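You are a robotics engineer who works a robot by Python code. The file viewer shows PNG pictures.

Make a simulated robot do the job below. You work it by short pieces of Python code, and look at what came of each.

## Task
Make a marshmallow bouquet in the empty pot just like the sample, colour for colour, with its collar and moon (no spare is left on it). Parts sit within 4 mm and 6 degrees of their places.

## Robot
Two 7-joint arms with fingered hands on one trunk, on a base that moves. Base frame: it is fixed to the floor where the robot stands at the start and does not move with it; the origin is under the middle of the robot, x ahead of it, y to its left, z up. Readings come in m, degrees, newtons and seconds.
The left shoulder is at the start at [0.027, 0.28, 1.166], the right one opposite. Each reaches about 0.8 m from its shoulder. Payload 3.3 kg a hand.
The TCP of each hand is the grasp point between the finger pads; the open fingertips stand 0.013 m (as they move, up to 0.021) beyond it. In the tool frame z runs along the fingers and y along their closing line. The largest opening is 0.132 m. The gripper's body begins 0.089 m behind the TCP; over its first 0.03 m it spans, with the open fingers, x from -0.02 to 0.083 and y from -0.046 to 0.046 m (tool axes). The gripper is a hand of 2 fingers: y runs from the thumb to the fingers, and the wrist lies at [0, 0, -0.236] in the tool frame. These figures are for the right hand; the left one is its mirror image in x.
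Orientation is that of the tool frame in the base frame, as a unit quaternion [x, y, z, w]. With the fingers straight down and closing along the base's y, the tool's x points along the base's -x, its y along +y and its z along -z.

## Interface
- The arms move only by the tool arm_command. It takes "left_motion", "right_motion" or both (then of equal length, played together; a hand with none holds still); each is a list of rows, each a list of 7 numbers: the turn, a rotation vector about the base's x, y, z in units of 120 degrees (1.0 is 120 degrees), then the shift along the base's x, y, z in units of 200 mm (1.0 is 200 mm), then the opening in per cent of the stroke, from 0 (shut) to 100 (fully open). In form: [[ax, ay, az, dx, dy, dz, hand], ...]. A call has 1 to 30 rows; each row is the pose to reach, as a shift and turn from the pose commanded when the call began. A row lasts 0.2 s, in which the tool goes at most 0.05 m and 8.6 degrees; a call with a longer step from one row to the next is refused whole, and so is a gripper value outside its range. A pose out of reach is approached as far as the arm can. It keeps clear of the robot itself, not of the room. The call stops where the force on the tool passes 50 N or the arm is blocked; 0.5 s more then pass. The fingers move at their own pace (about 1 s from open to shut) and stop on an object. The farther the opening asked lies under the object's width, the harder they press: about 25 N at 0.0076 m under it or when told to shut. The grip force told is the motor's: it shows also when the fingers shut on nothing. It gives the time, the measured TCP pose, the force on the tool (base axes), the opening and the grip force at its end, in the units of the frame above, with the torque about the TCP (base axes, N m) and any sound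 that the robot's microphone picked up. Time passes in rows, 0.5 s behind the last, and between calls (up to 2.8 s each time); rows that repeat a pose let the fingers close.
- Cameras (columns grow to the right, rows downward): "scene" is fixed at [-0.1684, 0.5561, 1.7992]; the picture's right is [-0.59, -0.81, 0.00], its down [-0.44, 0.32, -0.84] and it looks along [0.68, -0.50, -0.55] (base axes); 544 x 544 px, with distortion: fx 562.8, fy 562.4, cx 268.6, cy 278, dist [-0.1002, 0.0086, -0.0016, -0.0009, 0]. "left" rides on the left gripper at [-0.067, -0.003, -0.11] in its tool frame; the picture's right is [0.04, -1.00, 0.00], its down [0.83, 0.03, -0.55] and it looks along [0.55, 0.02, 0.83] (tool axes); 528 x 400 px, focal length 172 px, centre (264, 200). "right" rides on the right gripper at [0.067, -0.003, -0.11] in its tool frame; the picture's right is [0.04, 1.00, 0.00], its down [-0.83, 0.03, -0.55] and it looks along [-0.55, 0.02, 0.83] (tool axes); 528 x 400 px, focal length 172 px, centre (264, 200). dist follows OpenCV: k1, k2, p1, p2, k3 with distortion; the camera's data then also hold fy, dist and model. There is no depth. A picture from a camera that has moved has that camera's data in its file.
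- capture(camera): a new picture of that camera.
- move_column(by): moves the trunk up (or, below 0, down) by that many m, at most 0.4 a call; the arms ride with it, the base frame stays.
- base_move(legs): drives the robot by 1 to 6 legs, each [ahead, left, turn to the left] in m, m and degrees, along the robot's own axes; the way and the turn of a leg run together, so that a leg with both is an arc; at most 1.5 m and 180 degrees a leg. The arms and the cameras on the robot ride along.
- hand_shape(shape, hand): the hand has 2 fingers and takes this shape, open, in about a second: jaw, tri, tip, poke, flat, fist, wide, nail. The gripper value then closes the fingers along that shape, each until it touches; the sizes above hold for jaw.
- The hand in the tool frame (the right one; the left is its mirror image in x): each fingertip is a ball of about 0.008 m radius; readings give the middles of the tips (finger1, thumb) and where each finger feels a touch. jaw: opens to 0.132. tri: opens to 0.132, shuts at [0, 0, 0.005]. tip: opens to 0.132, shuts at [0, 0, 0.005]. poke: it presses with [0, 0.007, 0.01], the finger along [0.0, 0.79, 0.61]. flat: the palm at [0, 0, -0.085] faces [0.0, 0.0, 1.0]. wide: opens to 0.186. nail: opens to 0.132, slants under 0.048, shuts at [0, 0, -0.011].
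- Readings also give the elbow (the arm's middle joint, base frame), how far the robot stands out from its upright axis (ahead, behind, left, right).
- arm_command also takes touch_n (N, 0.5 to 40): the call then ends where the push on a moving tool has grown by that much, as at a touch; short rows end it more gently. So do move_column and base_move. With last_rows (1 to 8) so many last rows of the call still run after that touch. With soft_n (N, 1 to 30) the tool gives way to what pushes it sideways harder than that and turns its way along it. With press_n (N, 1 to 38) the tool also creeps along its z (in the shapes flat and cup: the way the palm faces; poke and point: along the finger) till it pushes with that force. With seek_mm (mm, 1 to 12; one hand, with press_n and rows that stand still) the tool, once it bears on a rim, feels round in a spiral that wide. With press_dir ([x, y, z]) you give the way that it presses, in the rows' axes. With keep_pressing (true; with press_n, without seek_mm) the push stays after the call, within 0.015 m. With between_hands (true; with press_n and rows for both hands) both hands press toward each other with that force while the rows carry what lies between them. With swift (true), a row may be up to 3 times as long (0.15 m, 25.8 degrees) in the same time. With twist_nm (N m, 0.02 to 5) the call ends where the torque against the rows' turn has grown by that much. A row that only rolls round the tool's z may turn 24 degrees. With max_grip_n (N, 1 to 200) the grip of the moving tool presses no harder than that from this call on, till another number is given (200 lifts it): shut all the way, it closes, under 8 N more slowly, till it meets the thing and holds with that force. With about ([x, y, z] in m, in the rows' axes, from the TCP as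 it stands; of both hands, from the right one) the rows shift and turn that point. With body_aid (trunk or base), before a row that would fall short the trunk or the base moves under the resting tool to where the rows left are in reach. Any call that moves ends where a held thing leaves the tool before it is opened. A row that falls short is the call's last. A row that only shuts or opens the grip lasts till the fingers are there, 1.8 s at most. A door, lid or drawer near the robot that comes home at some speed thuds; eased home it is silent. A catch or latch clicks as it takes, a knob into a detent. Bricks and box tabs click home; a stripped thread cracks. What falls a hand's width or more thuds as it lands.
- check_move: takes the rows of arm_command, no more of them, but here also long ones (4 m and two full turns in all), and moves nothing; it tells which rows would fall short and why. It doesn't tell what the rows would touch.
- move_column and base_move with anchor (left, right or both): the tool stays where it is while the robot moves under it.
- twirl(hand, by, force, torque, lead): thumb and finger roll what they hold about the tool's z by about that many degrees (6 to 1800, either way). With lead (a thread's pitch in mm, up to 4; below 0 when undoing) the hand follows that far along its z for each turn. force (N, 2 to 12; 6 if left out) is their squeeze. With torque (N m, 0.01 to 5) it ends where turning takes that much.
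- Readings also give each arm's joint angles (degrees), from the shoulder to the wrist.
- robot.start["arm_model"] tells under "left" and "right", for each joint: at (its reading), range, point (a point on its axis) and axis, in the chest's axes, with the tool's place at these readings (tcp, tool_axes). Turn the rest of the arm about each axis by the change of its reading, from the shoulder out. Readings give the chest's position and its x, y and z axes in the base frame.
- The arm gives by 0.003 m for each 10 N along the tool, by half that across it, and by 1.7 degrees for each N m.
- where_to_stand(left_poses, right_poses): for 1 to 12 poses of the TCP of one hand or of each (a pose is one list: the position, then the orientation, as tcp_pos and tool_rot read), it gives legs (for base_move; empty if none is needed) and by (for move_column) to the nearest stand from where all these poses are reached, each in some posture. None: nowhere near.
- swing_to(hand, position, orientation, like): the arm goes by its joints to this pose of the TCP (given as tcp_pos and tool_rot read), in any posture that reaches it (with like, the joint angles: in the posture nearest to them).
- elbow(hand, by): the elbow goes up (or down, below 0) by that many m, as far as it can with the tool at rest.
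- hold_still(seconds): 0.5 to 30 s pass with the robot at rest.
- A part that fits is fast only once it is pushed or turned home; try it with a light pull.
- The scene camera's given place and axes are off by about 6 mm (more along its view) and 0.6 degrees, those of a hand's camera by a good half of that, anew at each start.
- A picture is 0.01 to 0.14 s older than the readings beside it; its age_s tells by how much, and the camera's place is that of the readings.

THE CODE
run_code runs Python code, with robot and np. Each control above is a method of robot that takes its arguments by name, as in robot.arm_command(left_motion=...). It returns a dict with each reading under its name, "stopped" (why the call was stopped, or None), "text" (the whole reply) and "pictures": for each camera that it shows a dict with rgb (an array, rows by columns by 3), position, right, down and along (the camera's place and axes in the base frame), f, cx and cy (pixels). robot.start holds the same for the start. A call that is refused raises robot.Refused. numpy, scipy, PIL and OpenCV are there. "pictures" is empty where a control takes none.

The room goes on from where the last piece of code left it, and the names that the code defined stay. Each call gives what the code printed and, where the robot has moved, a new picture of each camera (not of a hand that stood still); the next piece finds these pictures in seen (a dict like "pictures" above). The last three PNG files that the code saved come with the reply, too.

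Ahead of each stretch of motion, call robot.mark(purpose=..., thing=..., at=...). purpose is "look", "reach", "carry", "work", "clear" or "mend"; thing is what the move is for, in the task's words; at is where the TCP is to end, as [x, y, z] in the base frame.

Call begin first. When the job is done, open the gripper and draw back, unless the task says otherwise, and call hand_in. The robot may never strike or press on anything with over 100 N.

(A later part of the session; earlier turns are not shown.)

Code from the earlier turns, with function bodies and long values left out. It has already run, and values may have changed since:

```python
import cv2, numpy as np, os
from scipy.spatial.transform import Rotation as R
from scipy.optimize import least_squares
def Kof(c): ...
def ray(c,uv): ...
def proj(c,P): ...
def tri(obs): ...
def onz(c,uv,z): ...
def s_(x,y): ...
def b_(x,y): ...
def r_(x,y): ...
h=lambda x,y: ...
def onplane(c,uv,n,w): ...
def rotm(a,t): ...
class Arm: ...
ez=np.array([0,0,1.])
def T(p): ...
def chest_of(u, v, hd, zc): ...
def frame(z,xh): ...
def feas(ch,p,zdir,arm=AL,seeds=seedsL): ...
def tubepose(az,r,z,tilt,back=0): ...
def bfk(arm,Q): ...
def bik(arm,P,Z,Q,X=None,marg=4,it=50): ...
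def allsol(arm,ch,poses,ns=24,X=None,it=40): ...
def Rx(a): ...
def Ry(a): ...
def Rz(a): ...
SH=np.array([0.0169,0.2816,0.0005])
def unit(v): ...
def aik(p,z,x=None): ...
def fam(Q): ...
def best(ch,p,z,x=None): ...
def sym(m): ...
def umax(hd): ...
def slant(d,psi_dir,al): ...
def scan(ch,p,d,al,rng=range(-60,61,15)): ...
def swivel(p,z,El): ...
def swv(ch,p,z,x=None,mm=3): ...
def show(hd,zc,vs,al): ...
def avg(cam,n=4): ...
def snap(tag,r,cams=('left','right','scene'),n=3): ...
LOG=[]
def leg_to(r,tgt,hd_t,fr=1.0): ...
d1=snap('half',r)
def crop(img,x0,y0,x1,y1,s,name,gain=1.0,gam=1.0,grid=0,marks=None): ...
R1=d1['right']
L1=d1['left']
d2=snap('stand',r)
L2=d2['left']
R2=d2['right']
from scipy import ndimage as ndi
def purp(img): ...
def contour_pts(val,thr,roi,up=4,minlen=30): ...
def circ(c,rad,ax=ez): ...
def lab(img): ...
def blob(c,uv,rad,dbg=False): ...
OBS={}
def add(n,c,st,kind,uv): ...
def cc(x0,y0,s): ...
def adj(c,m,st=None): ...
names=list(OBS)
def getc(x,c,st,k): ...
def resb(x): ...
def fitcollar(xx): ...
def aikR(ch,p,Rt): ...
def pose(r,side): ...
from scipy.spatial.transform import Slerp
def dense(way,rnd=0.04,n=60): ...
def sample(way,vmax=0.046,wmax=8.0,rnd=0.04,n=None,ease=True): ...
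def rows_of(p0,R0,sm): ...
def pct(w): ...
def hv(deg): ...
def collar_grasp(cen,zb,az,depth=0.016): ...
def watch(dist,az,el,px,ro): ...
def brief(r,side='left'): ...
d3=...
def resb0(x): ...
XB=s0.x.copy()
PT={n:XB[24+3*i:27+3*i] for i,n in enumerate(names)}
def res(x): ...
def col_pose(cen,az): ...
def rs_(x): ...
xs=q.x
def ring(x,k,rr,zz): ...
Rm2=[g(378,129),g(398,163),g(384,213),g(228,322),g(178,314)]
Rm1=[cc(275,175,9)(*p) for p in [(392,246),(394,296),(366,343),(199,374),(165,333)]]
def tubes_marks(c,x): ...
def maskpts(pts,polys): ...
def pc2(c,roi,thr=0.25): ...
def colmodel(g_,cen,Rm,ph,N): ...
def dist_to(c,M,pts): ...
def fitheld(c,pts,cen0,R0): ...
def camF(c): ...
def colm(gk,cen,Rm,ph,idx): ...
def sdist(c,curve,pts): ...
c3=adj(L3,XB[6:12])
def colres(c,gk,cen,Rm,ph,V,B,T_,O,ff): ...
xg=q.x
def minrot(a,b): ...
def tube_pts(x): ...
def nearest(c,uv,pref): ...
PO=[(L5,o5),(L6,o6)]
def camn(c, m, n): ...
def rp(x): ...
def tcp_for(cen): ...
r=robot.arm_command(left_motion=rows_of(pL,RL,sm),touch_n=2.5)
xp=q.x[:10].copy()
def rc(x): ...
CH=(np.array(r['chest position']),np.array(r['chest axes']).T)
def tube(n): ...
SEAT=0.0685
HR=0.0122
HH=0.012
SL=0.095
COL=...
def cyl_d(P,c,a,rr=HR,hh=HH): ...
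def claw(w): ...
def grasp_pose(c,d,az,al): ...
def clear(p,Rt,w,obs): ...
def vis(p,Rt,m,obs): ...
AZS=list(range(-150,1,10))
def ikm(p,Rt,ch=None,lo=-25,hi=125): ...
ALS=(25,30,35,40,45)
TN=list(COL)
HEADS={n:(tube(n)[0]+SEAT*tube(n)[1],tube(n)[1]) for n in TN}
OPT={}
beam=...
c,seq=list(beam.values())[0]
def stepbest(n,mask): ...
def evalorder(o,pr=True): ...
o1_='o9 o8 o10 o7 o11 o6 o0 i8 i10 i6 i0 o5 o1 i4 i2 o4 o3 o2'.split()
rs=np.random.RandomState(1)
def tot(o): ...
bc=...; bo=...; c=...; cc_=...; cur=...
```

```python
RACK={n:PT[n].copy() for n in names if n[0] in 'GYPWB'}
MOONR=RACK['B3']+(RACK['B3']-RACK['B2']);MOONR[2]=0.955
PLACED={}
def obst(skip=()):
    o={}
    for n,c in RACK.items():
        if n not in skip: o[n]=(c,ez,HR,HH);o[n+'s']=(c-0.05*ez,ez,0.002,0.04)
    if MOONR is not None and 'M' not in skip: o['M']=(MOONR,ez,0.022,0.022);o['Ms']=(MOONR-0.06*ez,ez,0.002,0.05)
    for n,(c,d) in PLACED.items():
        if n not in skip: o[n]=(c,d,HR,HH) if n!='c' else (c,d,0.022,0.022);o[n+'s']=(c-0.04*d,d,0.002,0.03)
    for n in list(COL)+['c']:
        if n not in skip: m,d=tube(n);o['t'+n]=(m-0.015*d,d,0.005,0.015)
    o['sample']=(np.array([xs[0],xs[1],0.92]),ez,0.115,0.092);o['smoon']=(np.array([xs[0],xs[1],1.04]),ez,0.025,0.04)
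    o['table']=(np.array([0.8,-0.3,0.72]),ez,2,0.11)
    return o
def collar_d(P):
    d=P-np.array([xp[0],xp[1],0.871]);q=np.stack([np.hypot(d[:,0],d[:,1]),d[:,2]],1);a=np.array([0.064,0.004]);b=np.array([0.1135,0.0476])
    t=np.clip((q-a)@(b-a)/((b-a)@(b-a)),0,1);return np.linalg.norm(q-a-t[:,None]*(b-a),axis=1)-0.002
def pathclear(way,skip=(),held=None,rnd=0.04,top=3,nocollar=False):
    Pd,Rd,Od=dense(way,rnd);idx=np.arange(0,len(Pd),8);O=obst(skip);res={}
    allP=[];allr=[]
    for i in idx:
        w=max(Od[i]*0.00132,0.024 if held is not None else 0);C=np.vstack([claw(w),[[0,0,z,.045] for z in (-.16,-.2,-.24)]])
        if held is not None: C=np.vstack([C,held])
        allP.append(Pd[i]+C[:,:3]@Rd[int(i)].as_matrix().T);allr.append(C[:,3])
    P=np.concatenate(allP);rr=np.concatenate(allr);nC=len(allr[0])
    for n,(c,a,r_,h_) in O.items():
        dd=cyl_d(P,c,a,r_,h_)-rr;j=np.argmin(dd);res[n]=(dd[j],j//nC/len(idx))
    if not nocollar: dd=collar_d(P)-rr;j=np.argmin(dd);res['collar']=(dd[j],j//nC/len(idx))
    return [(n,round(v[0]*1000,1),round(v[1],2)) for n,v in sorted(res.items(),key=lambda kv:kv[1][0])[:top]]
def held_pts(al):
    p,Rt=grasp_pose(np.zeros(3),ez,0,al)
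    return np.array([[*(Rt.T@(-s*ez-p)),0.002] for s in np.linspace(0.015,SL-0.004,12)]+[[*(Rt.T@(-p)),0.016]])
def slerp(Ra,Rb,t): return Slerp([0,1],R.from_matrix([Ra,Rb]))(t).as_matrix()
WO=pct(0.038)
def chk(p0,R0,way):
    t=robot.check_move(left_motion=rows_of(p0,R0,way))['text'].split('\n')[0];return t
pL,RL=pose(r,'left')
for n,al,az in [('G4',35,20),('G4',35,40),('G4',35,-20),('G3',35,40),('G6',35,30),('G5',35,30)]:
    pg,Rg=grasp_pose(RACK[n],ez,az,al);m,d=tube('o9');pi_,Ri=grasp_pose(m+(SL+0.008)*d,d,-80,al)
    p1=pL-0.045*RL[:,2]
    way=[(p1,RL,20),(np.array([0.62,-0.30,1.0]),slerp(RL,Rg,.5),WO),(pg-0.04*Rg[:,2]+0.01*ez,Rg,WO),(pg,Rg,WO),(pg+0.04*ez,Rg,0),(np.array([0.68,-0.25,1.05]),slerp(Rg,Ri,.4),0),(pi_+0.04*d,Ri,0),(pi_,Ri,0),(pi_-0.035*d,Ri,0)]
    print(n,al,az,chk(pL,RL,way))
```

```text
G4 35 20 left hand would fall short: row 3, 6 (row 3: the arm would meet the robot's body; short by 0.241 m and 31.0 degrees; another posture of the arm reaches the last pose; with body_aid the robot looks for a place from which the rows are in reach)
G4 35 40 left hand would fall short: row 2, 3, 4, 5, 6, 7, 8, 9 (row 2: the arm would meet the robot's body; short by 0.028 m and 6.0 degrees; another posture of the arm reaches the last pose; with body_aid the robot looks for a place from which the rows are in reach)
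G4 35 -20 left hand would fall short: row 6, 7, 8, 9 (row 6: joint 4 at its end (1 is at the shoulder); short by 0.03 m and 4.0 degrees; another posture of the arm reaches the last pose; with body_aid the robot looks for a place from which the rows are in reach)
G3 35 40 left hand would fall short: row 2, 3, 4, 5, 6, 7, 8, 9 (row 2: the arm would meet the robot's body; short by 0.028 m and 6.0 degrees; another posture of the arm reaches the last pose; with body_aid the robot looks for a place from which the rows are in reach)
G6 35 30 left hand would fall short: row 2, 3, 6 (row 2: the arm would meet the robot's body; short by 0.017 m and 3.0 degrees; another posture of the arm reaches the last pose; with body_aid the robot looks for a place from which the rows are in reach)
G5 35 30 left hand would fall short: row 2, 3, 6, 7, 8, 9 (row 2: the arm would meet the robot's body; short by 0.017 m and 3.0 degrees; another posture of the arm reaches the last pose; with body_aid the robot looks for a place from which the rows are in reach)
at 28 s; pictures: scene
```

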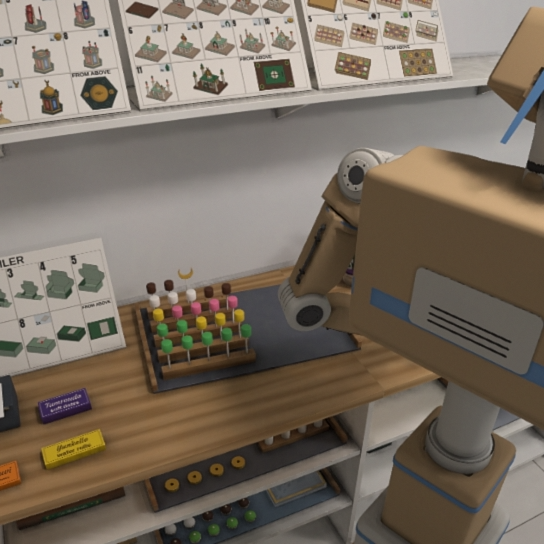

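```python
SHW=CH[0]+CH[1]@SH
def polar(p): d=p-SHW;return np.hypot(d[0],d[1]),np.degrees(np.arctan2(d[1],d[0]))
def unpolar(rho,th,z): return np.array([SHW[0],SHW[1],z])+rho*hv(th)
def arc(a,b,n=4,rmin=0.44,zmid=None):
    """vias between poses a,b (p,R,o)"""
    (r0,t0),(r1,t1)=polar(a[0]),polar(b[0]);o=[]
    for i in range(1,n+1):
        t=i/(n+1);rho=r0+(r1-r0)*t;bump=np.sin(np.pi*t)**0.6;rho+=max(0,rmin-rho)*bump;z=a[0][2]+(b[0][2]-a[0][2])*t
        if zmid: z+=max(0,zmid-z)*bump
        o.append((unpolar(rho,t0+(t1-t0)*t,z),slerp(a[1],b[1],t),a[2]+(b[2]-a[2])*t))
    return o
def short(t):
    import re
    if t.startswith('every'): return 'ok'
    m=re.search(r'short: row ([\d, ]+) \(row \d+: ([^;]*); short by ([\d.]+) m',t);return '%s/%s/%s'%(m.group(1).replace(' ',''),m.group(2)[:14].replace('the arm would ','body'),m.group(3)) if m else t
def cyc(n,al,az,tn='o9',taz=-80,off=np.zeros(3)):
    pg,Rg=grasp_pose(RACK[n],ez,az,al);m,d=tube(tn);pi_,Ri=grasp_pose(m+(SL+0.008)*d,d,taz,al)
    a=(pL-0.03*RL[:,2]+0.01*ez,RL,20);b=(pg+0.04*ez,Rg,WO);c=(pi_+0.04*ez,Ri,0)
    way=[a]+arc(a,b,zmid=1.0)+[b,(pg,Rg,WO),b]+arc(b,c,zmid=1.06)+[c,(pi_,Ri,0),(pi_-0.035*d,Ri,0)]
    return short(chk(pL,RL,[(p+off,Rm,o) for p,Rm,o in way]))
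for n in ('G4','G3','G2','G1','G0','G6'):
    for al in (25,35):
        print(n,al,[(az,cyc(n,al,az,*(('o9',-80) if al==35 else ('o1',-80)))) for az in (-20,10,35,55)])
```

```text
G4 25 [(-20, 'ok'), (10, 'ok'), (35, 'ok'), (55, 'ok')]
G4 35 [(-20, '13,14,15/joint 1, 2 at /0.148'), (10, '13,14,15/joint 1, 2 at /0.158'), (35, '13,14,15/joint 1, 2 at /0.168'), (55, 'ok')]
G3 25 [(-20, 'ok'), (10, 'ok'), (35, 'ok'), (55, 'ok')]
G3 35 [(-20, '13,14,15/joint 1, 2 at /0.159'), (10, '13,14,15/joint 1, 2 at /0.169'), (35, 'ok'), (55, 'ok')]
G2 25 [(-20, 'ok'), (10, 'ok'), (35, 'ok'), (55, 'ok')]
G2 35 [(-20, '13,14,15/joint 1, 2 at /0.178'), (10, '13,14,15/joint 1, 2 at /0.187'), (35, 'ok'), (55, '9,12,13,14,15/joint 1, 5 at /0.083')]
G1 25 [(-20, 'ok'), (10, 'ok'), (35, 'ok'), (55, 'ok')]
G1 35 [(-20, 'ok'), (10, '12,13,14,15/joint 1, 2 at /0.007'), (35, '12,13,14,15/joint 1, 2 at /0.013'), (55, 'ok')]
G0 25 [(-20, 'ok'), (10, 'ok'), (35, 'ok'), (55, 'ok')]
G0 35 [(-20, 'ok'), (10, '12,13,14,15/joint 1, 2 at /0.014'), (35, '12,13,14,15/joint 1, 2 at /0.023'), (55, '12,13,14,15/joint 1, 2 at /0.033')]
G6 25 [(-20, 'ok'), (10, 'ok'), (35, 'ok'), (55, 'ok')]
G6 35 [(-20, 'ok'), (10, '12,13,14,15/joint 1, 2 at /0.024'), (35, '12,13,14,15/joint 1, 2 at /0.034'), (55, '12,13,14,15/joint 1, 2 at /0.047')]
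at 28 s; pictures: scene
```

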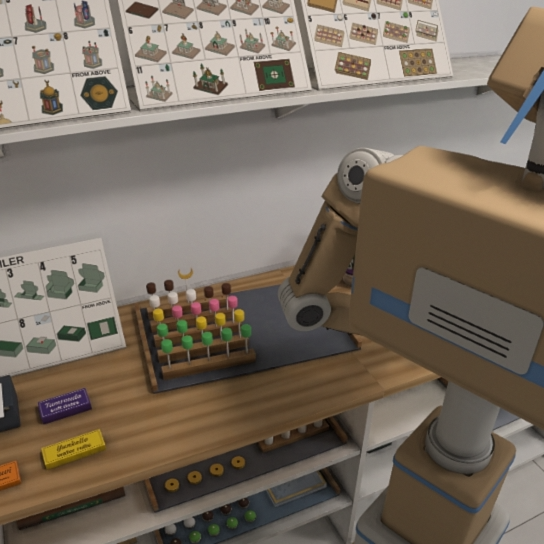

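```python
def go(way,r_,vmax=0.046,wmax=8.0,rnd=0.04,head=[],tail=[],check=True,**kw):
    p0,R0=pose(r_,'left');sm=head+sample(way,vmax=vmax,wmax=wmax,rnd=rnd)+tail;rows=rows_of(p0,R0,sm)
    assert len(rows)<=30,len(rows)
    if check:
        c=robot.check_move(left_motion=rows)['text'].split('\n')[0]
        if not c.startswith('every'): raise RuntimeError(c)
    rr=robot.arm_command(left_motion=rows,**kw);print(len(rows),'rows',end=' ');brief(rr);return rr
pL,RL=pose(r,'left')
pg,Rg=grasp_pose(RACK['G4'],ez,50,35);print(cyc('G4',35,50))
o_=pct(0.022);a=(pL-0.04*RL[:,2]+0.005*ez,RL,o_);a2=(a[0]+0.045*ez,RL,o_);b=(pg+0.035*ez-0.01*Rg[:,2],Rg,WO)
way=[(pL,RL,o_),a,a2]+arc(a2,b,zmid=1.01)+[b]
print(pathclear(way[1:],skip=('G4',),top=5),len(sample(way)))
robot.mark(purpose='clear',thing='collar',at=a[0].tolist())
print(chk(pL,RL,way[1:]+[(pg,Rg,WO)]))
```

```text
ok
[('collar', np.float64(18.7), np.float64(0.0)), ('Y2', np.float64(34.9), np.float64(0.97)), ('sample', np.float64(40.8), np.float64(0.41)), ('G3', np.float64(44.4), np.float64(0.99)), ('Y2s', np.float64(59.1), np.float64(0.97))] 19
every row is in reach
at 28 s; pictures: scene
```

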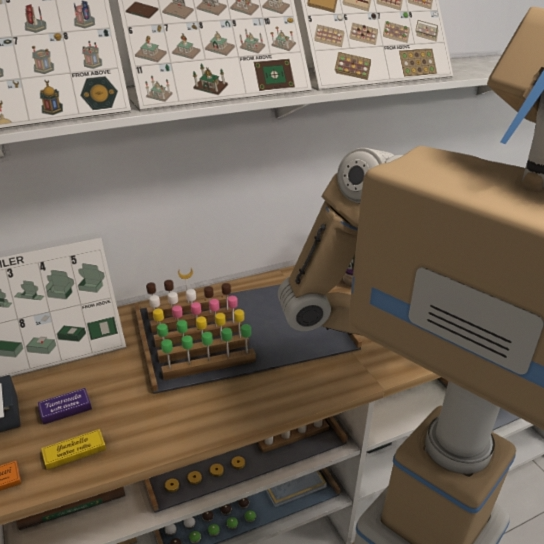

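```python
robot.mark(purpose='clear',thing='collar',at=a2[0].tolist())
r=go([(pL,RL,o_),a,a2],r,head=[(pL,RL,o_)],vmax=0.03,rnd=0.015)
d8=snap('collar released',r,cams=('left','right'));L8=d8['left'];c8=adj(L8,XB[6:12])
M=colmodel([xg[0],xg[1],xg[2],xg[3],xg[4],xg[5]],np.array([xp[0],xp[1],0.871]),np.eye(3),0,36)
tp=tube_pts(xp)
crop(L8['rgb'],190,20,350,200,6,'a.png',gam=0.6,gain=1.1,grid=10)
crop(L8['rgb'],190,20,350,200,6,'b.png',gam=0.6,gain=1.1,marks=[(proj(c8,circ(np.array([xp[0],xp[1],0.871+xg[2]]),xg[1])),(255,255,0),'l'),(proj(c8,circ(np.array([xp[0],xp[1],0.871+xg[5]]),xg[0])),(0,255,255),'l'),(proj(c8,[v for k,v in tp.items() if k[0]!='f']),(255,0,0))])
```

```text
6 rows t 30.9 stop None p [0.5183, -0.4466, 0.9804] F [0.8, -0.5, 0.0] open 0.0239 grip 0.1 q [-27.6, 20.6, -29.8, 121.5, 40.6, -37.4, 6.8] chest z 1.4203
   left joints allow a turn about the tool's z of [190.0, -170.0]
at 31 s; pictures: scene, left, a.png, b.png
```

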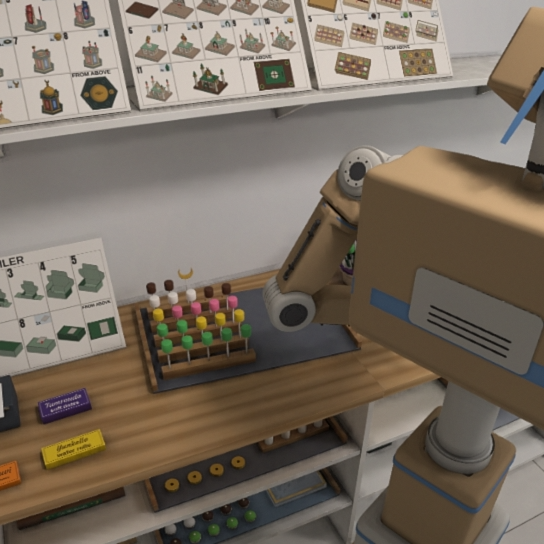

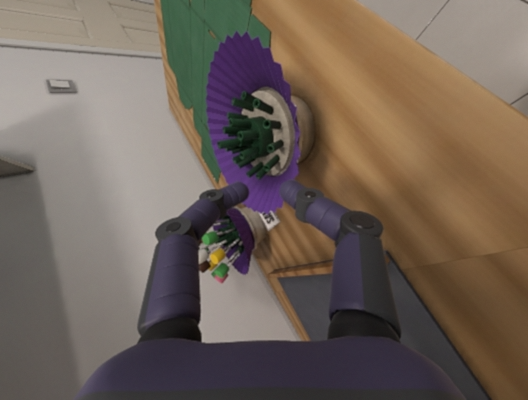

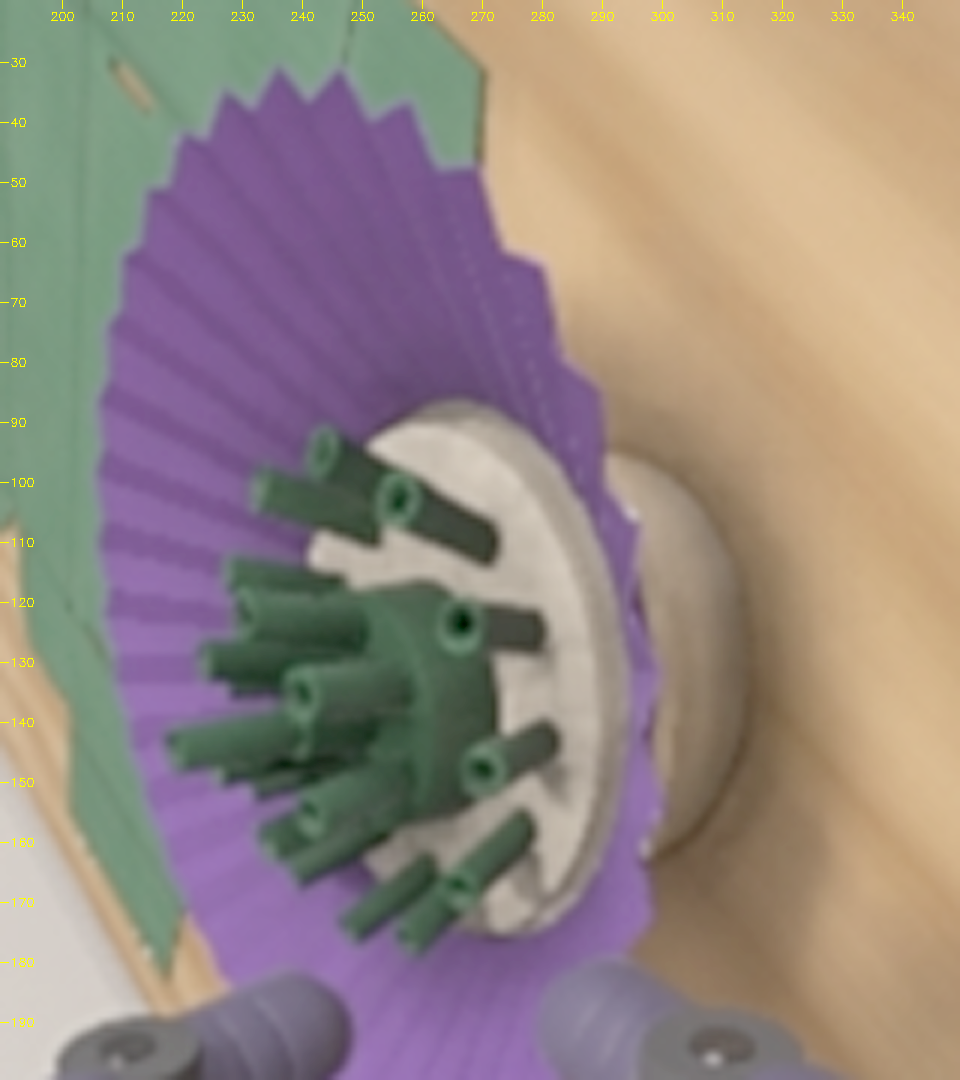

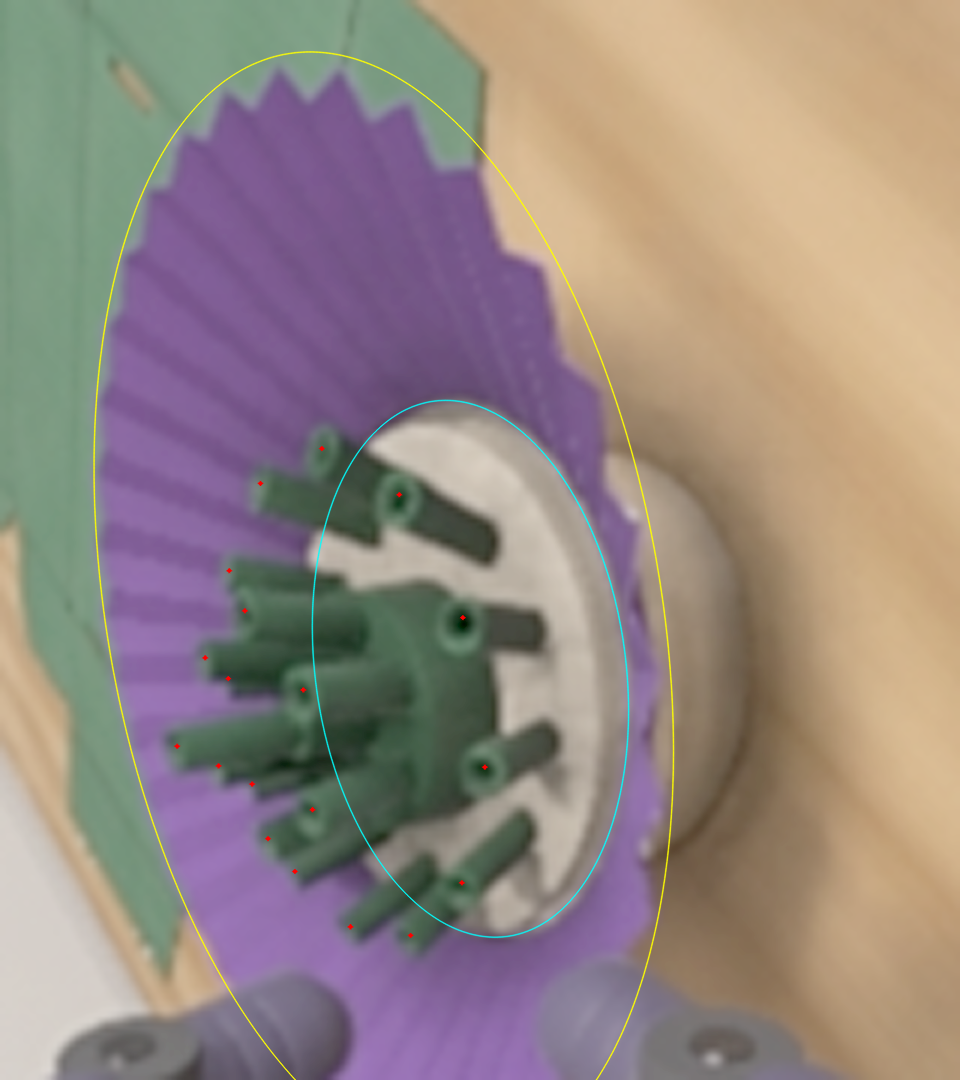

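```python
f6=cc(190,20,6)
o8={nearest(c8,f6(*p),'o'):(f6(*p),w) for p,w in [((260,490),.7),((323,451),1),((399,497),1.2),((462,624),1.3),((484,768),1.3),((458,885),1),((411,938),.6),((350,928),.6)]}
o8.update({nearest(c8,f6(*p),'i'):(f6(*p),w) for p,w in [((245,612),1),((207,661),.7),((302,693),1.2),((311,814),1)]});o8['c']=(f6(176,749),.7);PO.append((L8,o8))
pL,RL=pose(r,'left');a2=(pL,RL,o_)
robot.mark(purpose='reach',thing='green marshmallow',at=pg.tolist())
r=go([a2]+arc(a2,b,zmid=1.01)+[b],r);print(b[0])
d9=snap('pre G4',r,cams=('left',));L9=d9['left'];c9=adj(L9,XB[6:12])
crop(L9['rgb'],0,0,528,400,2,'a.png',gam=0.7,marks=[(proj(c9,list(RACK.values())),(255,0,0))])
```

```text
17 rows t 34.6 stop None p [0.7466, -0.0785, 0.9762] F [0.4, -0.9, -0.3] open 0.0376 grip 0.1 q [-23.0, 0.8, 63.2, 119.0, -64.1, -103.3, 43.0] chest z 1.4203
   left joints allow a turn about the tool's z of [220.0, -140.0]
[ 0.7414 -0.0785  0.9754]
at 35 s; pictures: scene, left, a.png
```

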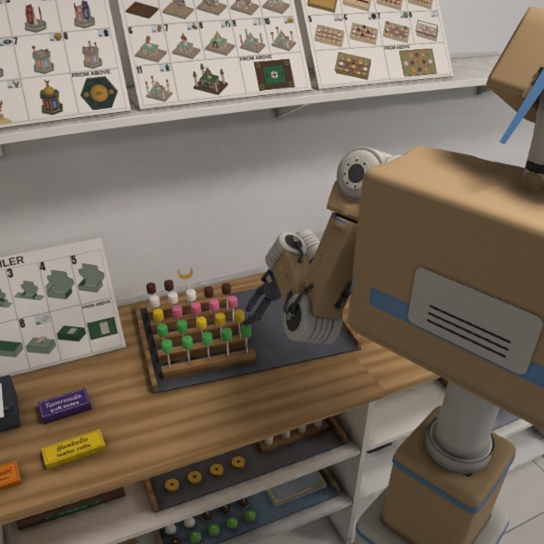

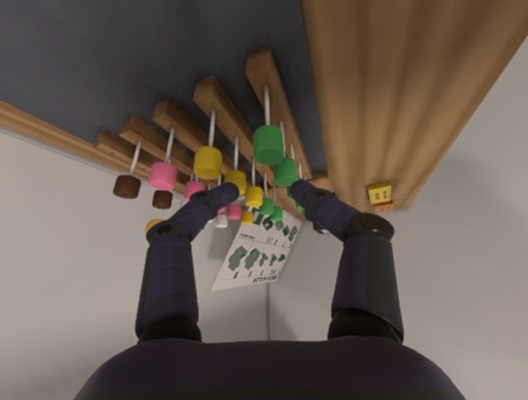

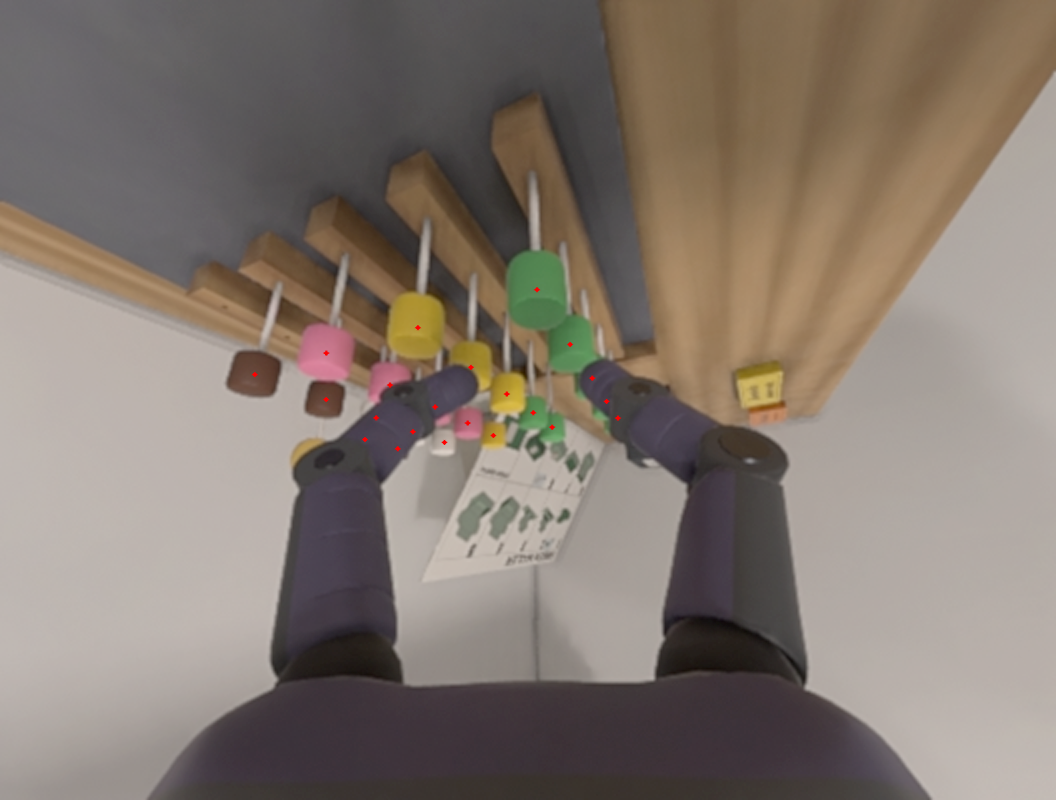

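```python
from scipy.spatial import ConvexHull
def tcp_from_cam(c):
    p,F=camF(c);Rt=F@FcL0.T;return p-Rt@pcL0,Rt
def rel(dd):
    p_,R_=pose(dd['r'],'left');p,F=camF(dd['left']);return R_.T@(p-p_),R_.T@F
LL=[dd for dd in LOG if 'left' in dd];rels=[rel(dd) for dd in LL]
print(np.array([x[0] for x in rels]).T)
FcL0=R.from_matrix([x[1] for x in rels]).mean().as_matrix();pcL0=np.array([-0.067,-0.003,-0.110]);print(FcL0,tcp_from_cam(L9)[0])
def cyl_outline(c,cen,ax,rr,hh,n=48):
    F=frame(ax,[1,0.1,0.05]);th=np.linspace(0,2*np.pi,72,endpoint=False);ring_=rr*(np.cos(th)[:,None]*F[:,0]+np.sin(th)[:,None]*F[:,1])
    a=proj(c,np.vstack([cen+ring_+hh*ax,cen+ring_-hh*ax]));hl=ConvexHull(a);return a[hl.vertices],hl.equations
def resamp(poly,step=1.0):
    p=np.vstack([poly,poly[:1]]);s=np.r_[0,np.cumsum(np.linalg.norm(np.diff(p,axis=0),axis=1))];t=np.arange(0,s[-1],step)
    q=np.stack([np.interp(t,s,p[:,k]) for k in (0,1)],1);tn=unit(np.roll(q,-1,0)-np.roll(q,1,0));n=np.stack([tn[:,1],-tn[:,0]],1)
    if ((q-q.mean(0))*n).sum()<0:n=-n
    return q,n
def prof(img,q,n,ss):
    P=q[:,None]+ss[None,:,None]*n[:,None]
    return cv2.remap(img.astype(np.float32),P[...,0].astype(np.float32),P[...,1].astype(np.float32),cv2.INTER_CUBIC)
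def edges(img,q,n,w=2.5,gmin=6):
    ss=np.arange(-w-1,w+1.01,0.25);v=prof(img,q,n,ss);g_=np.linalg.norm(v[:,4:]-v[:,:-4],axis=2);s2=ss[2:-2]
    g_=ndi.gaussian_filter1d(g_,1,axis=1);i=np.clip(np.argmax(g_*np.exp(-0.5*(s2/(1.5*w))**2),1),1,len(s2)-2);k=np.arange(len(q))
    a,b_,c_=g_[k,i-1],g_[k,i],g_[k,i+1];den=a-2*b_+c_;off=np.where(den<0,0.5*(a-c_)/np.minimum(den,-1e-6),0);s=s2[i]+np.clip(off,-1,1)*0.25
    ok=(b_>gmin)&(np.abs(s)<w)&(den<0);return q+s[:,None]*n,ok
def hull_d(eq,pts): return (pts@eq[:,:2].T+eq[:,2]).max(1)
def fit_head(c,cen,ax=ez,rr=None,hh=None,free=False,maskf=None,its=3):
    x=np.r_[cen,rr or HR,hh or HH]
    for it in range(its):
        poly,eq=cyl_outline(c,x[:3],ax,x[3],x[4]);q,n=resamp(poly);e,ok=edges(c['rgb'],q,n,w=2.5 if it==0 else 1.5)
        if maskf: ok&=maskf(q)
        e=e[ok]
        def rf(y):
            o=hull_d(cyl_outline(c,y[:3],ax,y[3],y[4])[1],e)/0.3
            return np.r_[o,(y[:3]-cen)/(0.0003 if free else 0.003)*([1,1,1] if not free else 0)+(((y[:3]-cen)@unit(cen-c['position']))/1e-5 if free else 0),(y[3:]-[rr or HR,hh or HH])/(1 if free else 1e-6)]
        s=least_squares(rf,x,loss='soft_l1',x_scale=1e-3);x=s.x
    return x,e,np.median(np.abs(s.fun[:len(e)]))*0.3
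mk=[]
for c,nm,ns in ((c9,'L9',('G4','Y2','P3','B1')),(adj(L1,XB[6:12]),'L1',('G4','G3','G2','Y2','Y1','P3')),(c3,'L3',('Y2','P3'))):
    for n in ns:
        x,e,md=fit_head(c,RACK[n],free=True);print(nm,n,(x[:3]-RACK[n])*1000,x[3:]*1000,round(md,2),len(e))
        if nm=='L9': mk+=[(cyl_outline(c,x[:3],ez,x[3],x[4])[0],(255,0,0),'l')]
crop(L9['rgb'],105,70,305,210,5,'a.png',gam=0.7,marks=mk,grid=10)
```

```text
[[-0.067  -0.0669 -0.0665 -0.0674 -0.0694 -0.067  -0.0677 -0.0677 -0.0668 -0.0673]
 [-0.0011 -0.0005 -0.0032 -0.0027 -0.0036 -0.003  -0.0025 -0.003  -0.0018 -0.0026]
 [-0.1119 -0.1103 -0.1097 -0.1101 -0.1088 -0.1092 -0.1107 -0.1085 -0.1087 -0.1099]]
[[ 0.0411  0.8329  0.552 ]
 [-0.9992  0.0345  0.0224]
 [-0.0004 -0.5524  0.8336]] [ 0.7469 -0.0789  0.9761]
L9 G4 [0.4804 0.3862 0.7473] [12.8303 11.1549] 0.22 116
L9 Y2 [ 0.2132 -0.4203 -0.021 ] [13.1751 11.092 ] 0.25 102
L9 P3 [0.1246 0.2026 0.3649] [12.7755 11.1714] 0.33 90
L9 B1 [-0.0374  0.2206 -0.023 ] [12.4929 10.9295] 0.14 87
L1 G4 [-0.3239  0.7163 -0.237 ] [12.5778 10.824 ] 0.17 95
L1 G3 [-0.381   0.3445 -0.1205] [13.1659  8.7418] 0.21 97
L1 G2 [-0.4093 -0.1578 -0.1567] [13.1562  8.6677] 0.19 88
L1 Y2 [-0.638   0.0488 -0.3042] [13.2975  9.7607] 0.15 83
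L1 Y1 [-0.3227  0.3195 -0.2076] [13.385   9.3322] 0.09 74
L1 P3 [ 0.0373  0.6359 -0.2284] [13.1374 10.6564] 0.16 64
L3 Y2 [0.0427 0.0014 0.1953] [13.1216 11.7403] 0.27 78
L3 P3 [ 0.2344 -0.4409  0.1175] [13.0221 12.3369] 0.21 66
at 35 s; pictures: a.png
```

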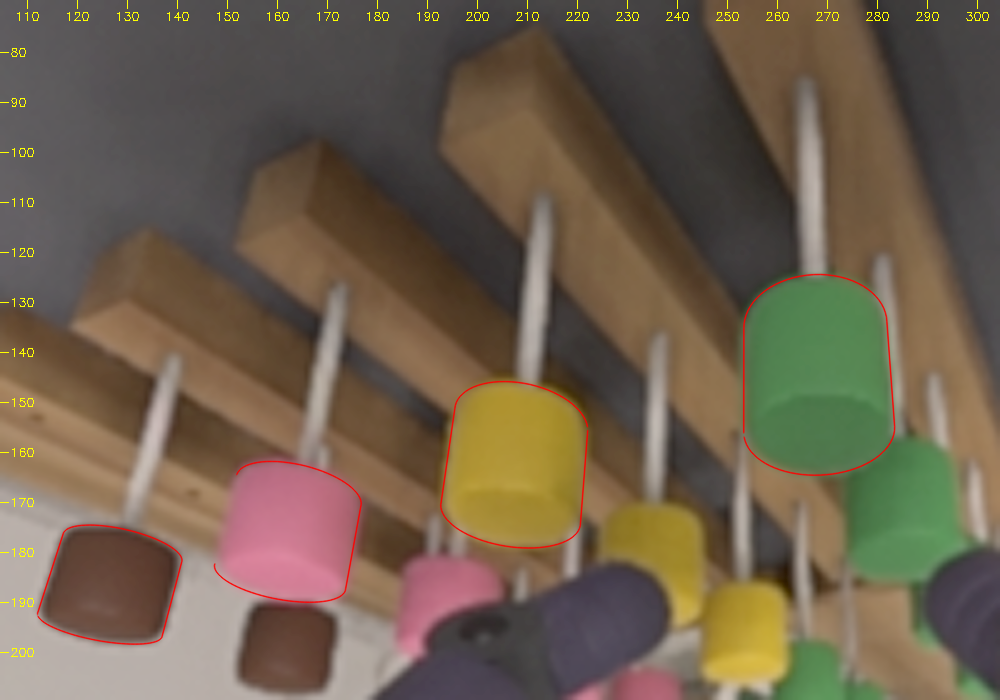

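```python
import re
print(r['text'])
def cmd_tips(shift=np.zeros(3)):
    t=robot.check_move(left_motion=[[0,0,0,*(np.array(shift)/0.2).tolist(),float(pct(r['left_opening']))]])['text']
    return np.array(eval(re.search(r'base frame\): (\[\[.*?\]\])',t).group(1)))-shift
tt=np.mean([cmd_tips(np.ones(3)*s) for s in (0,0.00025,0.0005,0.00075)],0)
pL,RL=pose(r,'left');ft=np.array(r['left_fingertips'])
print('commanded tcp',(tt-ft@RL.T).mean(0),'measured',pL,'target',b[0],np.degrees(R.from_matrix(RL@b[1].T).as_rotvec()))
```

```text
t: 34.6
left_tcp_pos: [0.7466, -0.0785, 0.9762]
left_tool_rot: [0.864, 0.403, 0.275, -0.125]
left_contact_force: [0.4, -0.9, -0.3]
left_wrist_torque: [-0.01, 0.04, -0.03]
left_opening: 0.0376
left_gripper_force: 0.1
left_shape: jaw
left_fingertips: [[-0.0001, 0.0274, 0.0059], [0.0007, -0.0278, 0.0046]]
left_joint angles: [-23.0, 0.8, 63.2, 119.0, -64.1, -103.3, 43.0]
left_elbow: [0.4658, -0.0372, 1.1467]
right_tcp_pos: [-0.0343, -0.5229, 1.3722]
right_tool_rot: [0.64, 0.769, 0.001, 0.0]
right_contact_force: [0.9, -0.5, 0.0]
right_wrist_torque: [-0.01, -0.01, -0.03]
right_opening: 0.132
right_gripper_force: 0.0
right_shape: jaw
right_fingertips: [[-0.0001, 0.0742, 0.0053], [0.0003, -0.0737, 0.0048]]
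right_joint angles: [-26.4, 146.8, 61.7, 111.2, -83.9, 51.2, 67.3]
right_elbow: [-0.2075, -0.3928, 1.6452]
left joints allow a turn about the tool's z of: [220.0, -140.0]
trunk travel left (down, up): [-0.702, 0.059]
robot x, y, heading: [0.1749, -0.1739, -79.5]
stands out: [0.355, 0.31, 0.613, 0.488]
chest position: [0.178, -0.1759, 1.4203]
chest axes: [[0.1808, -0.9835, -0.0019], [0.9835, 0.1808, -0.0002], [0.0005, -0.0018, 1.0]]
commanded tcp [ 0.7418 -0.0794  0.9736] measured [ 0.7466 -0.0785  0.9762] target [ 0.7414 -0.0785  0.9754] [-0.0853 -0.3511 -0.0901]
at 35 s; pictures: scene
```

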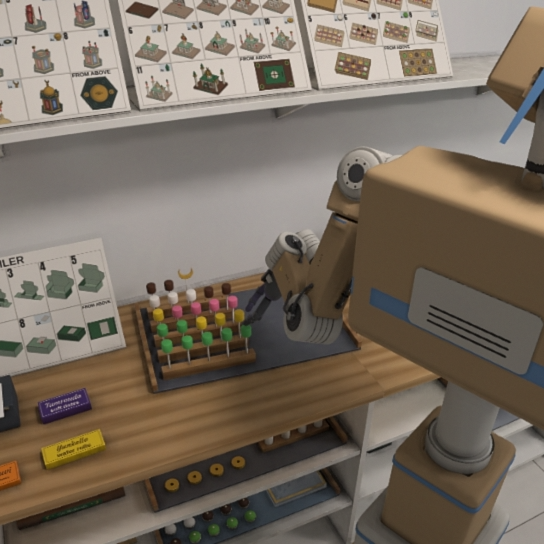

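```python
HR=0.013;HH=0.012
def cmd_pos(r_):
    p_,R_=pose(r_,'left');ft=np.array(r_['left_fingertips']);o=[]
    for s in (0,0.00025,0.0005,0.00075):
        t=robot.check_move(left_motion=[[0,0,0,s/0.2,s/0.2,s/0.2,float(pct(r_['left_opening']))]])['text']
        o.append(np.array(eval(re.search(r'base frame\): (\[\[.*?\]\])',t).group(1)))-s)
    return (np.mean(o,0)-ft@R_.T).mean(0)
pc_=cmd_pos(r);pg,Rg=grasp_pose(RACK['G4']+[0.0004,0.0003,0.0003],ez,50,35)
pL,RL=pose(r,'left');tg=pg+0.5*(pL-pc_)
r=go([(pL,RL,WO),(tg,Rg,WO)],r,vmax=0.025)
print('grasp',pg,'cmd',cmd_pos(r))
d10=snap('at G4',r,cams=('left',));L10=d10['left'];c10=adj(L10,XB[6:12]);print(tcp_from_cam(L10)[0],r['left_fingertips'])
crop(L10['rgb'],190,90,340,240,6,'a.png',gam=0.7,grid=10)
```

```text
4 rows t 36.5 stop None p [0.7432, -0.075, 0.9309] F [0.4, -0.4, 0.3] open 0.0376 grip 0.0 q [-31.7, 10.5, 48.8, 108.7, -65.2, -95.4, 63.3] chest z 1.4203
   left joints allow a turn about the tool's z of [240.0, -190.0]
grasp [ 0.7455 -0.0738  0.9325] cmd [ 0.7431 -0.0742  0.9311]
[ 0.7425 -0.0753  0.9315] [[-0.0001, 0.0274, 0.0059], [0.0007, -0.0278, 0.0046]]
at 37 s; pictures: scene, left, a.png
```

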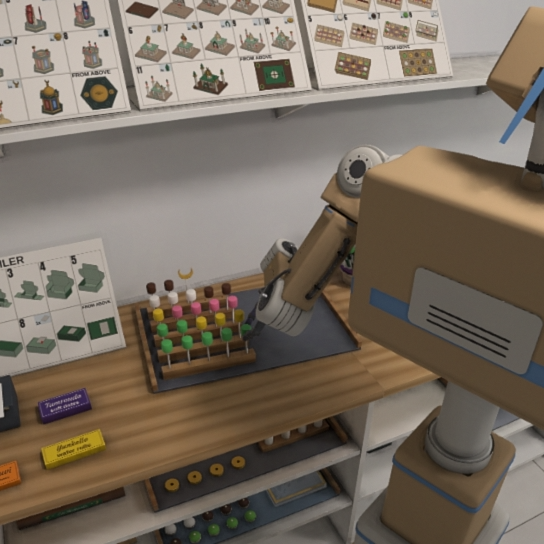

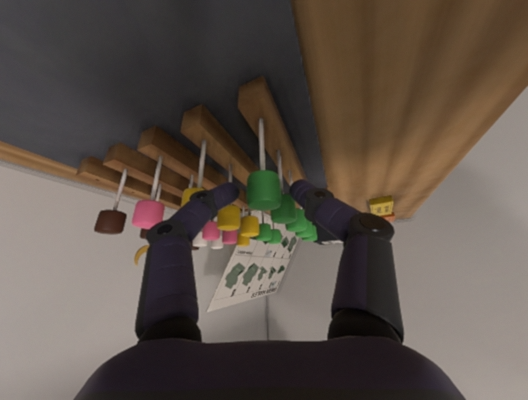

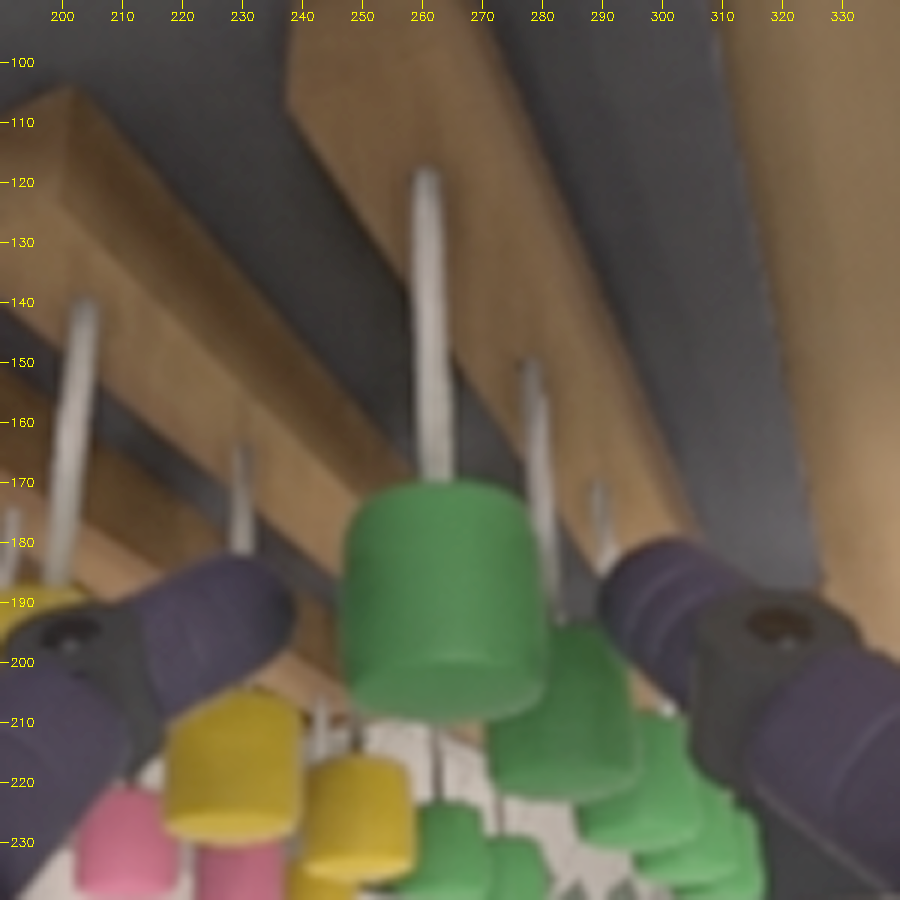

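```python
FIL=0.003
def cyl_outline(c,cen,ax,rr,hh,fil=None):
    fil=FIL if fil is None else fil
    F=frame(ax,[1,0.1,0.05]);th=np.linspace(0,2*np.pi,64,endpoint=False);rg=np.cos(th)[:,None]*F[:,0]+np.sin(th)[:,None]*F[:,1]
    P=[cen+(rr-fil+fil*np.cos(a))*rg+s*(hh-fil+fil*np.sin(a))*ax for a in np.radians([0,30,60,90]) for s in (1,-1)]
    a=proj(c,np.vstack(P));hl=ConvexHull(a);return a[hl.vertices],hl.equations
for FIL in (0.002,0.003,0.004):
    o=[]
    for c,ns in ((c10,('G4',)),(c9,('G4','Y2','P3','B1')),(adj(L1,XB[6:12]),('G4','G2','Y2','P3')),(c3,('Y2',))):
        for n in ns:
            x,e,md=fit_head(c,RACK[n],free=True);o.append([x[3]*1000,x[4]*1000,md])
    print(FIL,np.array(o).T.round(2))
def camtool(c): # the same picture with the camera put in the tool frame
    return dict(rgb=c['rgb'],position=pcL0.copy(),right=FcL0[:,0],down=FcL0[:,1],along=FcL0[:,2],f=172.4,cx=264.,cy=200.)
def sph_outline(c,cen,rr):
    o=np.array(c['position']);d=np.linalg.norm(cen-o);a=(cen-o)/d;F=frame(a,[1,0,0]);th=np.linspace(0,2*np.pi,90,endpoint=False)
    q=proj(c,cen-a*rr*rr/d+rr*np.sqrt(1-(rr/d)**2)*(np.cos(th)[:,None]*F[:,0]+np.sin(th)[:,None]*F[:,1]));hl=ConvexHull(q);return q[hl.vertices],hl.equations
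TIPD=[]
for dd in (d2,d1,d3,d8,d9,d10):
    ct=adj(camtool(dd['left']),XB[6:12])
    for t in dd['r']['left_fingertips']:
        t=np.array(t);q,n=resamp(sph_outline(ct,t,0.008)[0],0.7);dirn=unit(np.array([np.sign(t[1])*0.8,-0.8])) if abs(t[1])<0.05 else np.array([np.sign(t[1])*0.3,-0.95]);k=n@dirn>-0.1
        e,ok=edges(ct['rgb'],q[k],n[k],w=2.5,gmin=5);TIPD.append((t,e[ok]))
def rt(x):
    ct=adj(camtool(L10),x[:6]);o=[hull_d(sph_outline(ct,t+x[7+3*i:10+3*i],x[6])[1],e)/0.4/np.sqrt(len(e)/8) for i,(t,e) in enumerate(TIPD)]
    return np.r_[np.concatenate(o),(x[:3]-XB[6:9])/0.003,(x[3:6]-XB[9:12])/0.003,x[7:]/0.0004]
q=least_squares(rt,np.r_[XB[6:12],0.008,np.zeros(3*len(TIPD))],loss='soft_l1',x_scale=1e-3);print(XB[6:12],q.x[:7],np.median(np.abs(q.fun)));MTIP=q.x[:6]
```

```text
0.002 [[13.06 12.81 13.17 12.81 12.52 12.61 13.18 13.35 13.17 13.17]
 [12.24 12.35 12.12 12.07 11.7  12.66 10.47 11.21 12.   12.22]
 [ 0.21  0.2   0.23  0.3   0.08  0.19  0.19  0.16  0.14  0.23]]
0.003 [[13.12 12.84 13.21 12.87 12.58 12.62 13.16 13.37 13.22 13.17]
 [12.64 12.85 12.54 12.47 12.07 13.63 11.42 11.97 12.62 12.44]
 [ 0.21  0.24  0.22  0.26  0.08  0.22  0.19  0.16  0.13  0.24]]
0.004 [[13.18 12.87 13.21 12.94 12.62 12.62 13.17 13.39 13.28 13.22]
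 [13.01 13.41 13.06 12.88 12.46 14.54 12.29 12.74 13.28 12.71]
 [ 0.21  0.26  0.21  0.24  0.09  0.21  0.19  0.13  0.14  0.23]]
[-0.0013 -0.0015  0.0009 -0.0031  0.0076  0.0032] [-0.0002 -0.0015  0.0024 -0.0032  0.0018  0.0015  0.0084] 0.23154572120602243
at 37 s; pictures: none, as the robot has not moved
```

```python
FIL=0.0025;HR=0.013;HH=0.0123
# head-centre observations from outline fits
HO={}
def headobs(dd,ns):
    c=adj(dd['left'],XB[6:12]);o={}
    for n in ns:
        x,e,md=fit_head(c,RACK[n],free=True);o[n]=proj(c,x[:3])[0]
    HO[dd['tag']]=(dd['left'],o)
headobs(d1,['G0','G1','G2','G3','G4','G5','G6','Y0','Y1','Y2','Y3','P0','P1','P2','P3','W0','W1','W2','B0','B1','B2','B3'])
headobs(d3,['Y2','P3','Y1']);headobs(d9,['G4','Y2','P3','B1','B0','Y0','G3']);headobs(d10,['G4','Y0','Y1','P3','B1','G3'])
GRID={}
for row,ns in enumerate([['G4','G3','G2','G1','G0'],['Y2','Y1','Y0','G6','G5'],['P3','P2','P1','P0','Y3'],['B1','B0','W2','W1','W0'],[None,None,'M','B3','B2']]):
    for col,n in enumerate(ns):
        if n: GRID[n]=(row,col)
HN=[n for n in GRID if n!='M'];SN=[n for n in names if n not in GRID]
def glob():
    pics=[v[0] for v in HO.values()]+[p[0] for p in PO]+[L2];pid={}
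    for c in pics: pid.setdefault(id(c),len(pid))
    nP=len(pid);i0=18;i1=i0+6;i2=i1+10;i3=i2+2*len(HN);i4=i3+3*len(SN)
    def unp(x):
        g_=x[i0:i1];P={}
        for j,n in enumerate(HN):
            rr,cl=GRID[n];P[n]=np.array([g_[0]+x[i2+2*j],g_[1]+x[i2+2*j+1],g_[2]])+rr*g_[4]*hv(g_[3])+cl*g_[5]*hv(g_[3]+90)
        for j,n in enumerate(SN): P[n]=x[i3+3*j:i3+3*j+3]
        return P
    def rf(x):
        P=unp(x);t=tube_pts(x[i1:i2]);o=[];cache={}
        def cam(c,k):
            if id(c) not in cache:
                m=x[{'s':0,'l':6,'r':12}[k]:][:6];cache[id(c)]=camn(c,m,x[i4+6*pid[id(c)]:][:6]) if id(c) in pid else adj(c,m)
            return cache[id(c)]
        for c,ob in HO.values(): o.append(((proj(cam(c,'l'),[P[n] for n in ob])-np.array(list(ob.values())))/0.3).ravel())
        for c,ob in PO: o.append(((proj(cam(c,'l'),[t[k] for k in ob])-np.array([v[0] for v in ob.values()]))*np.array([v[1] for v in ob.values()])[:,None]/0.3).ravel())
        by={}
        for n in names:
            for c,st,k,uv in OBS[n]:
                if k!='l' or c is L2: by.setdefault(id(c),(c,k,[],[]));by[id(c)][2].append(P[n]);by[id(c)][3].append(uv)
        for c,k,Pp,U in by.values(): o.append(((proj(cam(c,k),Pp)-np.array(U))/0.5).ravel())
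        for c,L_ in ((R2,Rm2),(R1,Rm1)):
            a=proj(cam(c,'r'),[t['o%d'%k] for k in range(12)])
            for uv in L_: dd=a-uv;o.append(dd[np.argmin(np.linalg.norm(dd,axis=1))]/0.8)
        ct=adj(camtool(L10),x[6:12]);o.append(((proj(ct,TIPP)-TIPU)/0.6).ravel())
        o+=[x[:3]/0.005,x[3:6]/0.008,x[6:9]/0.0025,x[9:12]/0.004,x[12:15]/0.0025,x[15:18]/0.004,x[i2:i3]/0.0006,x[i4:]/np.tile([.0006]*3+[.0017]*3,nP)]
        return np.concatenate(o)
    x0=np.r_[XB[:18],GP,xp,np.zeros(2*len(HN)),np.concatenate([PT[n] for n in SN]),np.zeros(6*nP)]
    sc=np.full(len(x0),0.003);sc[i0+3]=sc[i1+2]=0.5
    q=least_squares(rf,x0,loss='soft_l1',x_scale=sc,max_nfev=30);x=q.x
    return x[:18],x[i0:i1],x[i1:i2],unp(x),{k:x[i4+6*j:][:6] for k,j in pid.items()},np.sqrt(np.mean(q.fun**2))
ct=adj(camtool(L10),MTIP);TIPP=np.array([t for t,e in TIPD]);TIPU=proj(ct,TIPP+q.x[7:].reshape(-1,3))
GP=np.r_[RACK['G4'],-18,0.066,0.05]
m18,GP,xpn,Pn,NZ,rms=glob();print(rms,'\n',m18[:6],'\n',m18[6:12],'\n',m18[12:],'\n',GP,'\n',xpn)
XB[:18]=m18;xp=xpn.copy();PT.update(Pn);RACK={n:Pn[n].copy() for n in HN}
for k,v in HO.items(): print(k,NZ[id(v[0])]*1000)
c10=camn(L10,XB[6:12],NZ[id(L10)]);ct=adj(camtool(L10),XB[6:12]);p_,F_=camF(c10);pt_,Ft=camF(ct)
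ht=pt_+Ft@F_.T@(RACK['G4']-p_);at=Ft@F_.T@ez;print('head in tool',ht,at,'wanted',Rg.T@(RACK['G4']-grasp_pose(RACK['G4'],ez,50,35)[0]))
x,e,md=fit_head(ct,ht,at);print('from size',x,md)
```

```text
0.6066757876770084 
 [0.0014 0.0002 0.0019 0.0042 0.0139 0.0002] 
 [-0.0003 -0.0014  0.0022 -0.0021  0.0024  0.0012] 
 [-0.0013  0.0054  0.0005 -0.0081 -0.0029  0.0001] 
 [  0.7473  -0.071    0.9262 -18.6261   0.0655   0.0497] 
 [ 0.5579 -0.5761 18.897   0.0551  0.9085  0.0438  0.8805  0.0255  0.9307  0.9508]
half [ 0.0705  0.136   0.2311  0.6437 -0.6949  0.3901]
precollar [-0.0574  0.1063 -0.0438  0.0649  0.1307  0.4041]
pre G4 [-0.2919 -0.285  -0.2201 -0.8975 -0.5342 -1.4477]
at G4 [ 1.1309  0.0915  0.3202  0.0616 -0.4056  0.388 ]
head in tool [0.0014 0.0003 0.0079] [ 0.573  -0.0027 -0.8196] wanted [-0.0011  0.      0.0066]
from size [0.0013 0.0002 0.0079 0.013  0.0123] 0.21109597054111617
at 37 s; pictures: none, as the robot has not moved
```

```python
pL,RL=pose(r,'left');tg=pL+RL@np.array([0.0025,0.0003,0.0013])
r=robot.arm_command(left_motion=rows_of(pL,RL,[(tg,RL,WO),(tg,RL,0)]),max_grip_n=8);brief(r);print(r['left_fingertips'])
d11=snap('G4 held',r,cams=('left',));L11=d11['left'];ct=adj(camtool(L11),XB[6:12])
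crop(L11['rgb'],190,90,340,240,6,'a.png',gam=0.7,grid=10)
```

```text
t 38.0 stop None p [0.7462, -0.0717, 0.9311] F [-0.1, -0.1, -0.3] open 0.0213 grip 8.4 q [-31.9, 10.9, 49.2, 108.4, -65.2, -94.9, 63.0] chest z 1.4203
   left_touch [[-0.0008, 0.0125, 0.0045], [0.0, -0.0137, 0.0048]]
   left joints allow a turn about the tool's z of [240.0, -190.0]
[[0.0002, 0.0174, 0.0045], [-0.0008, -0.0198, 0.005]]
at 38 s; pictures: scene, left, a.png
```

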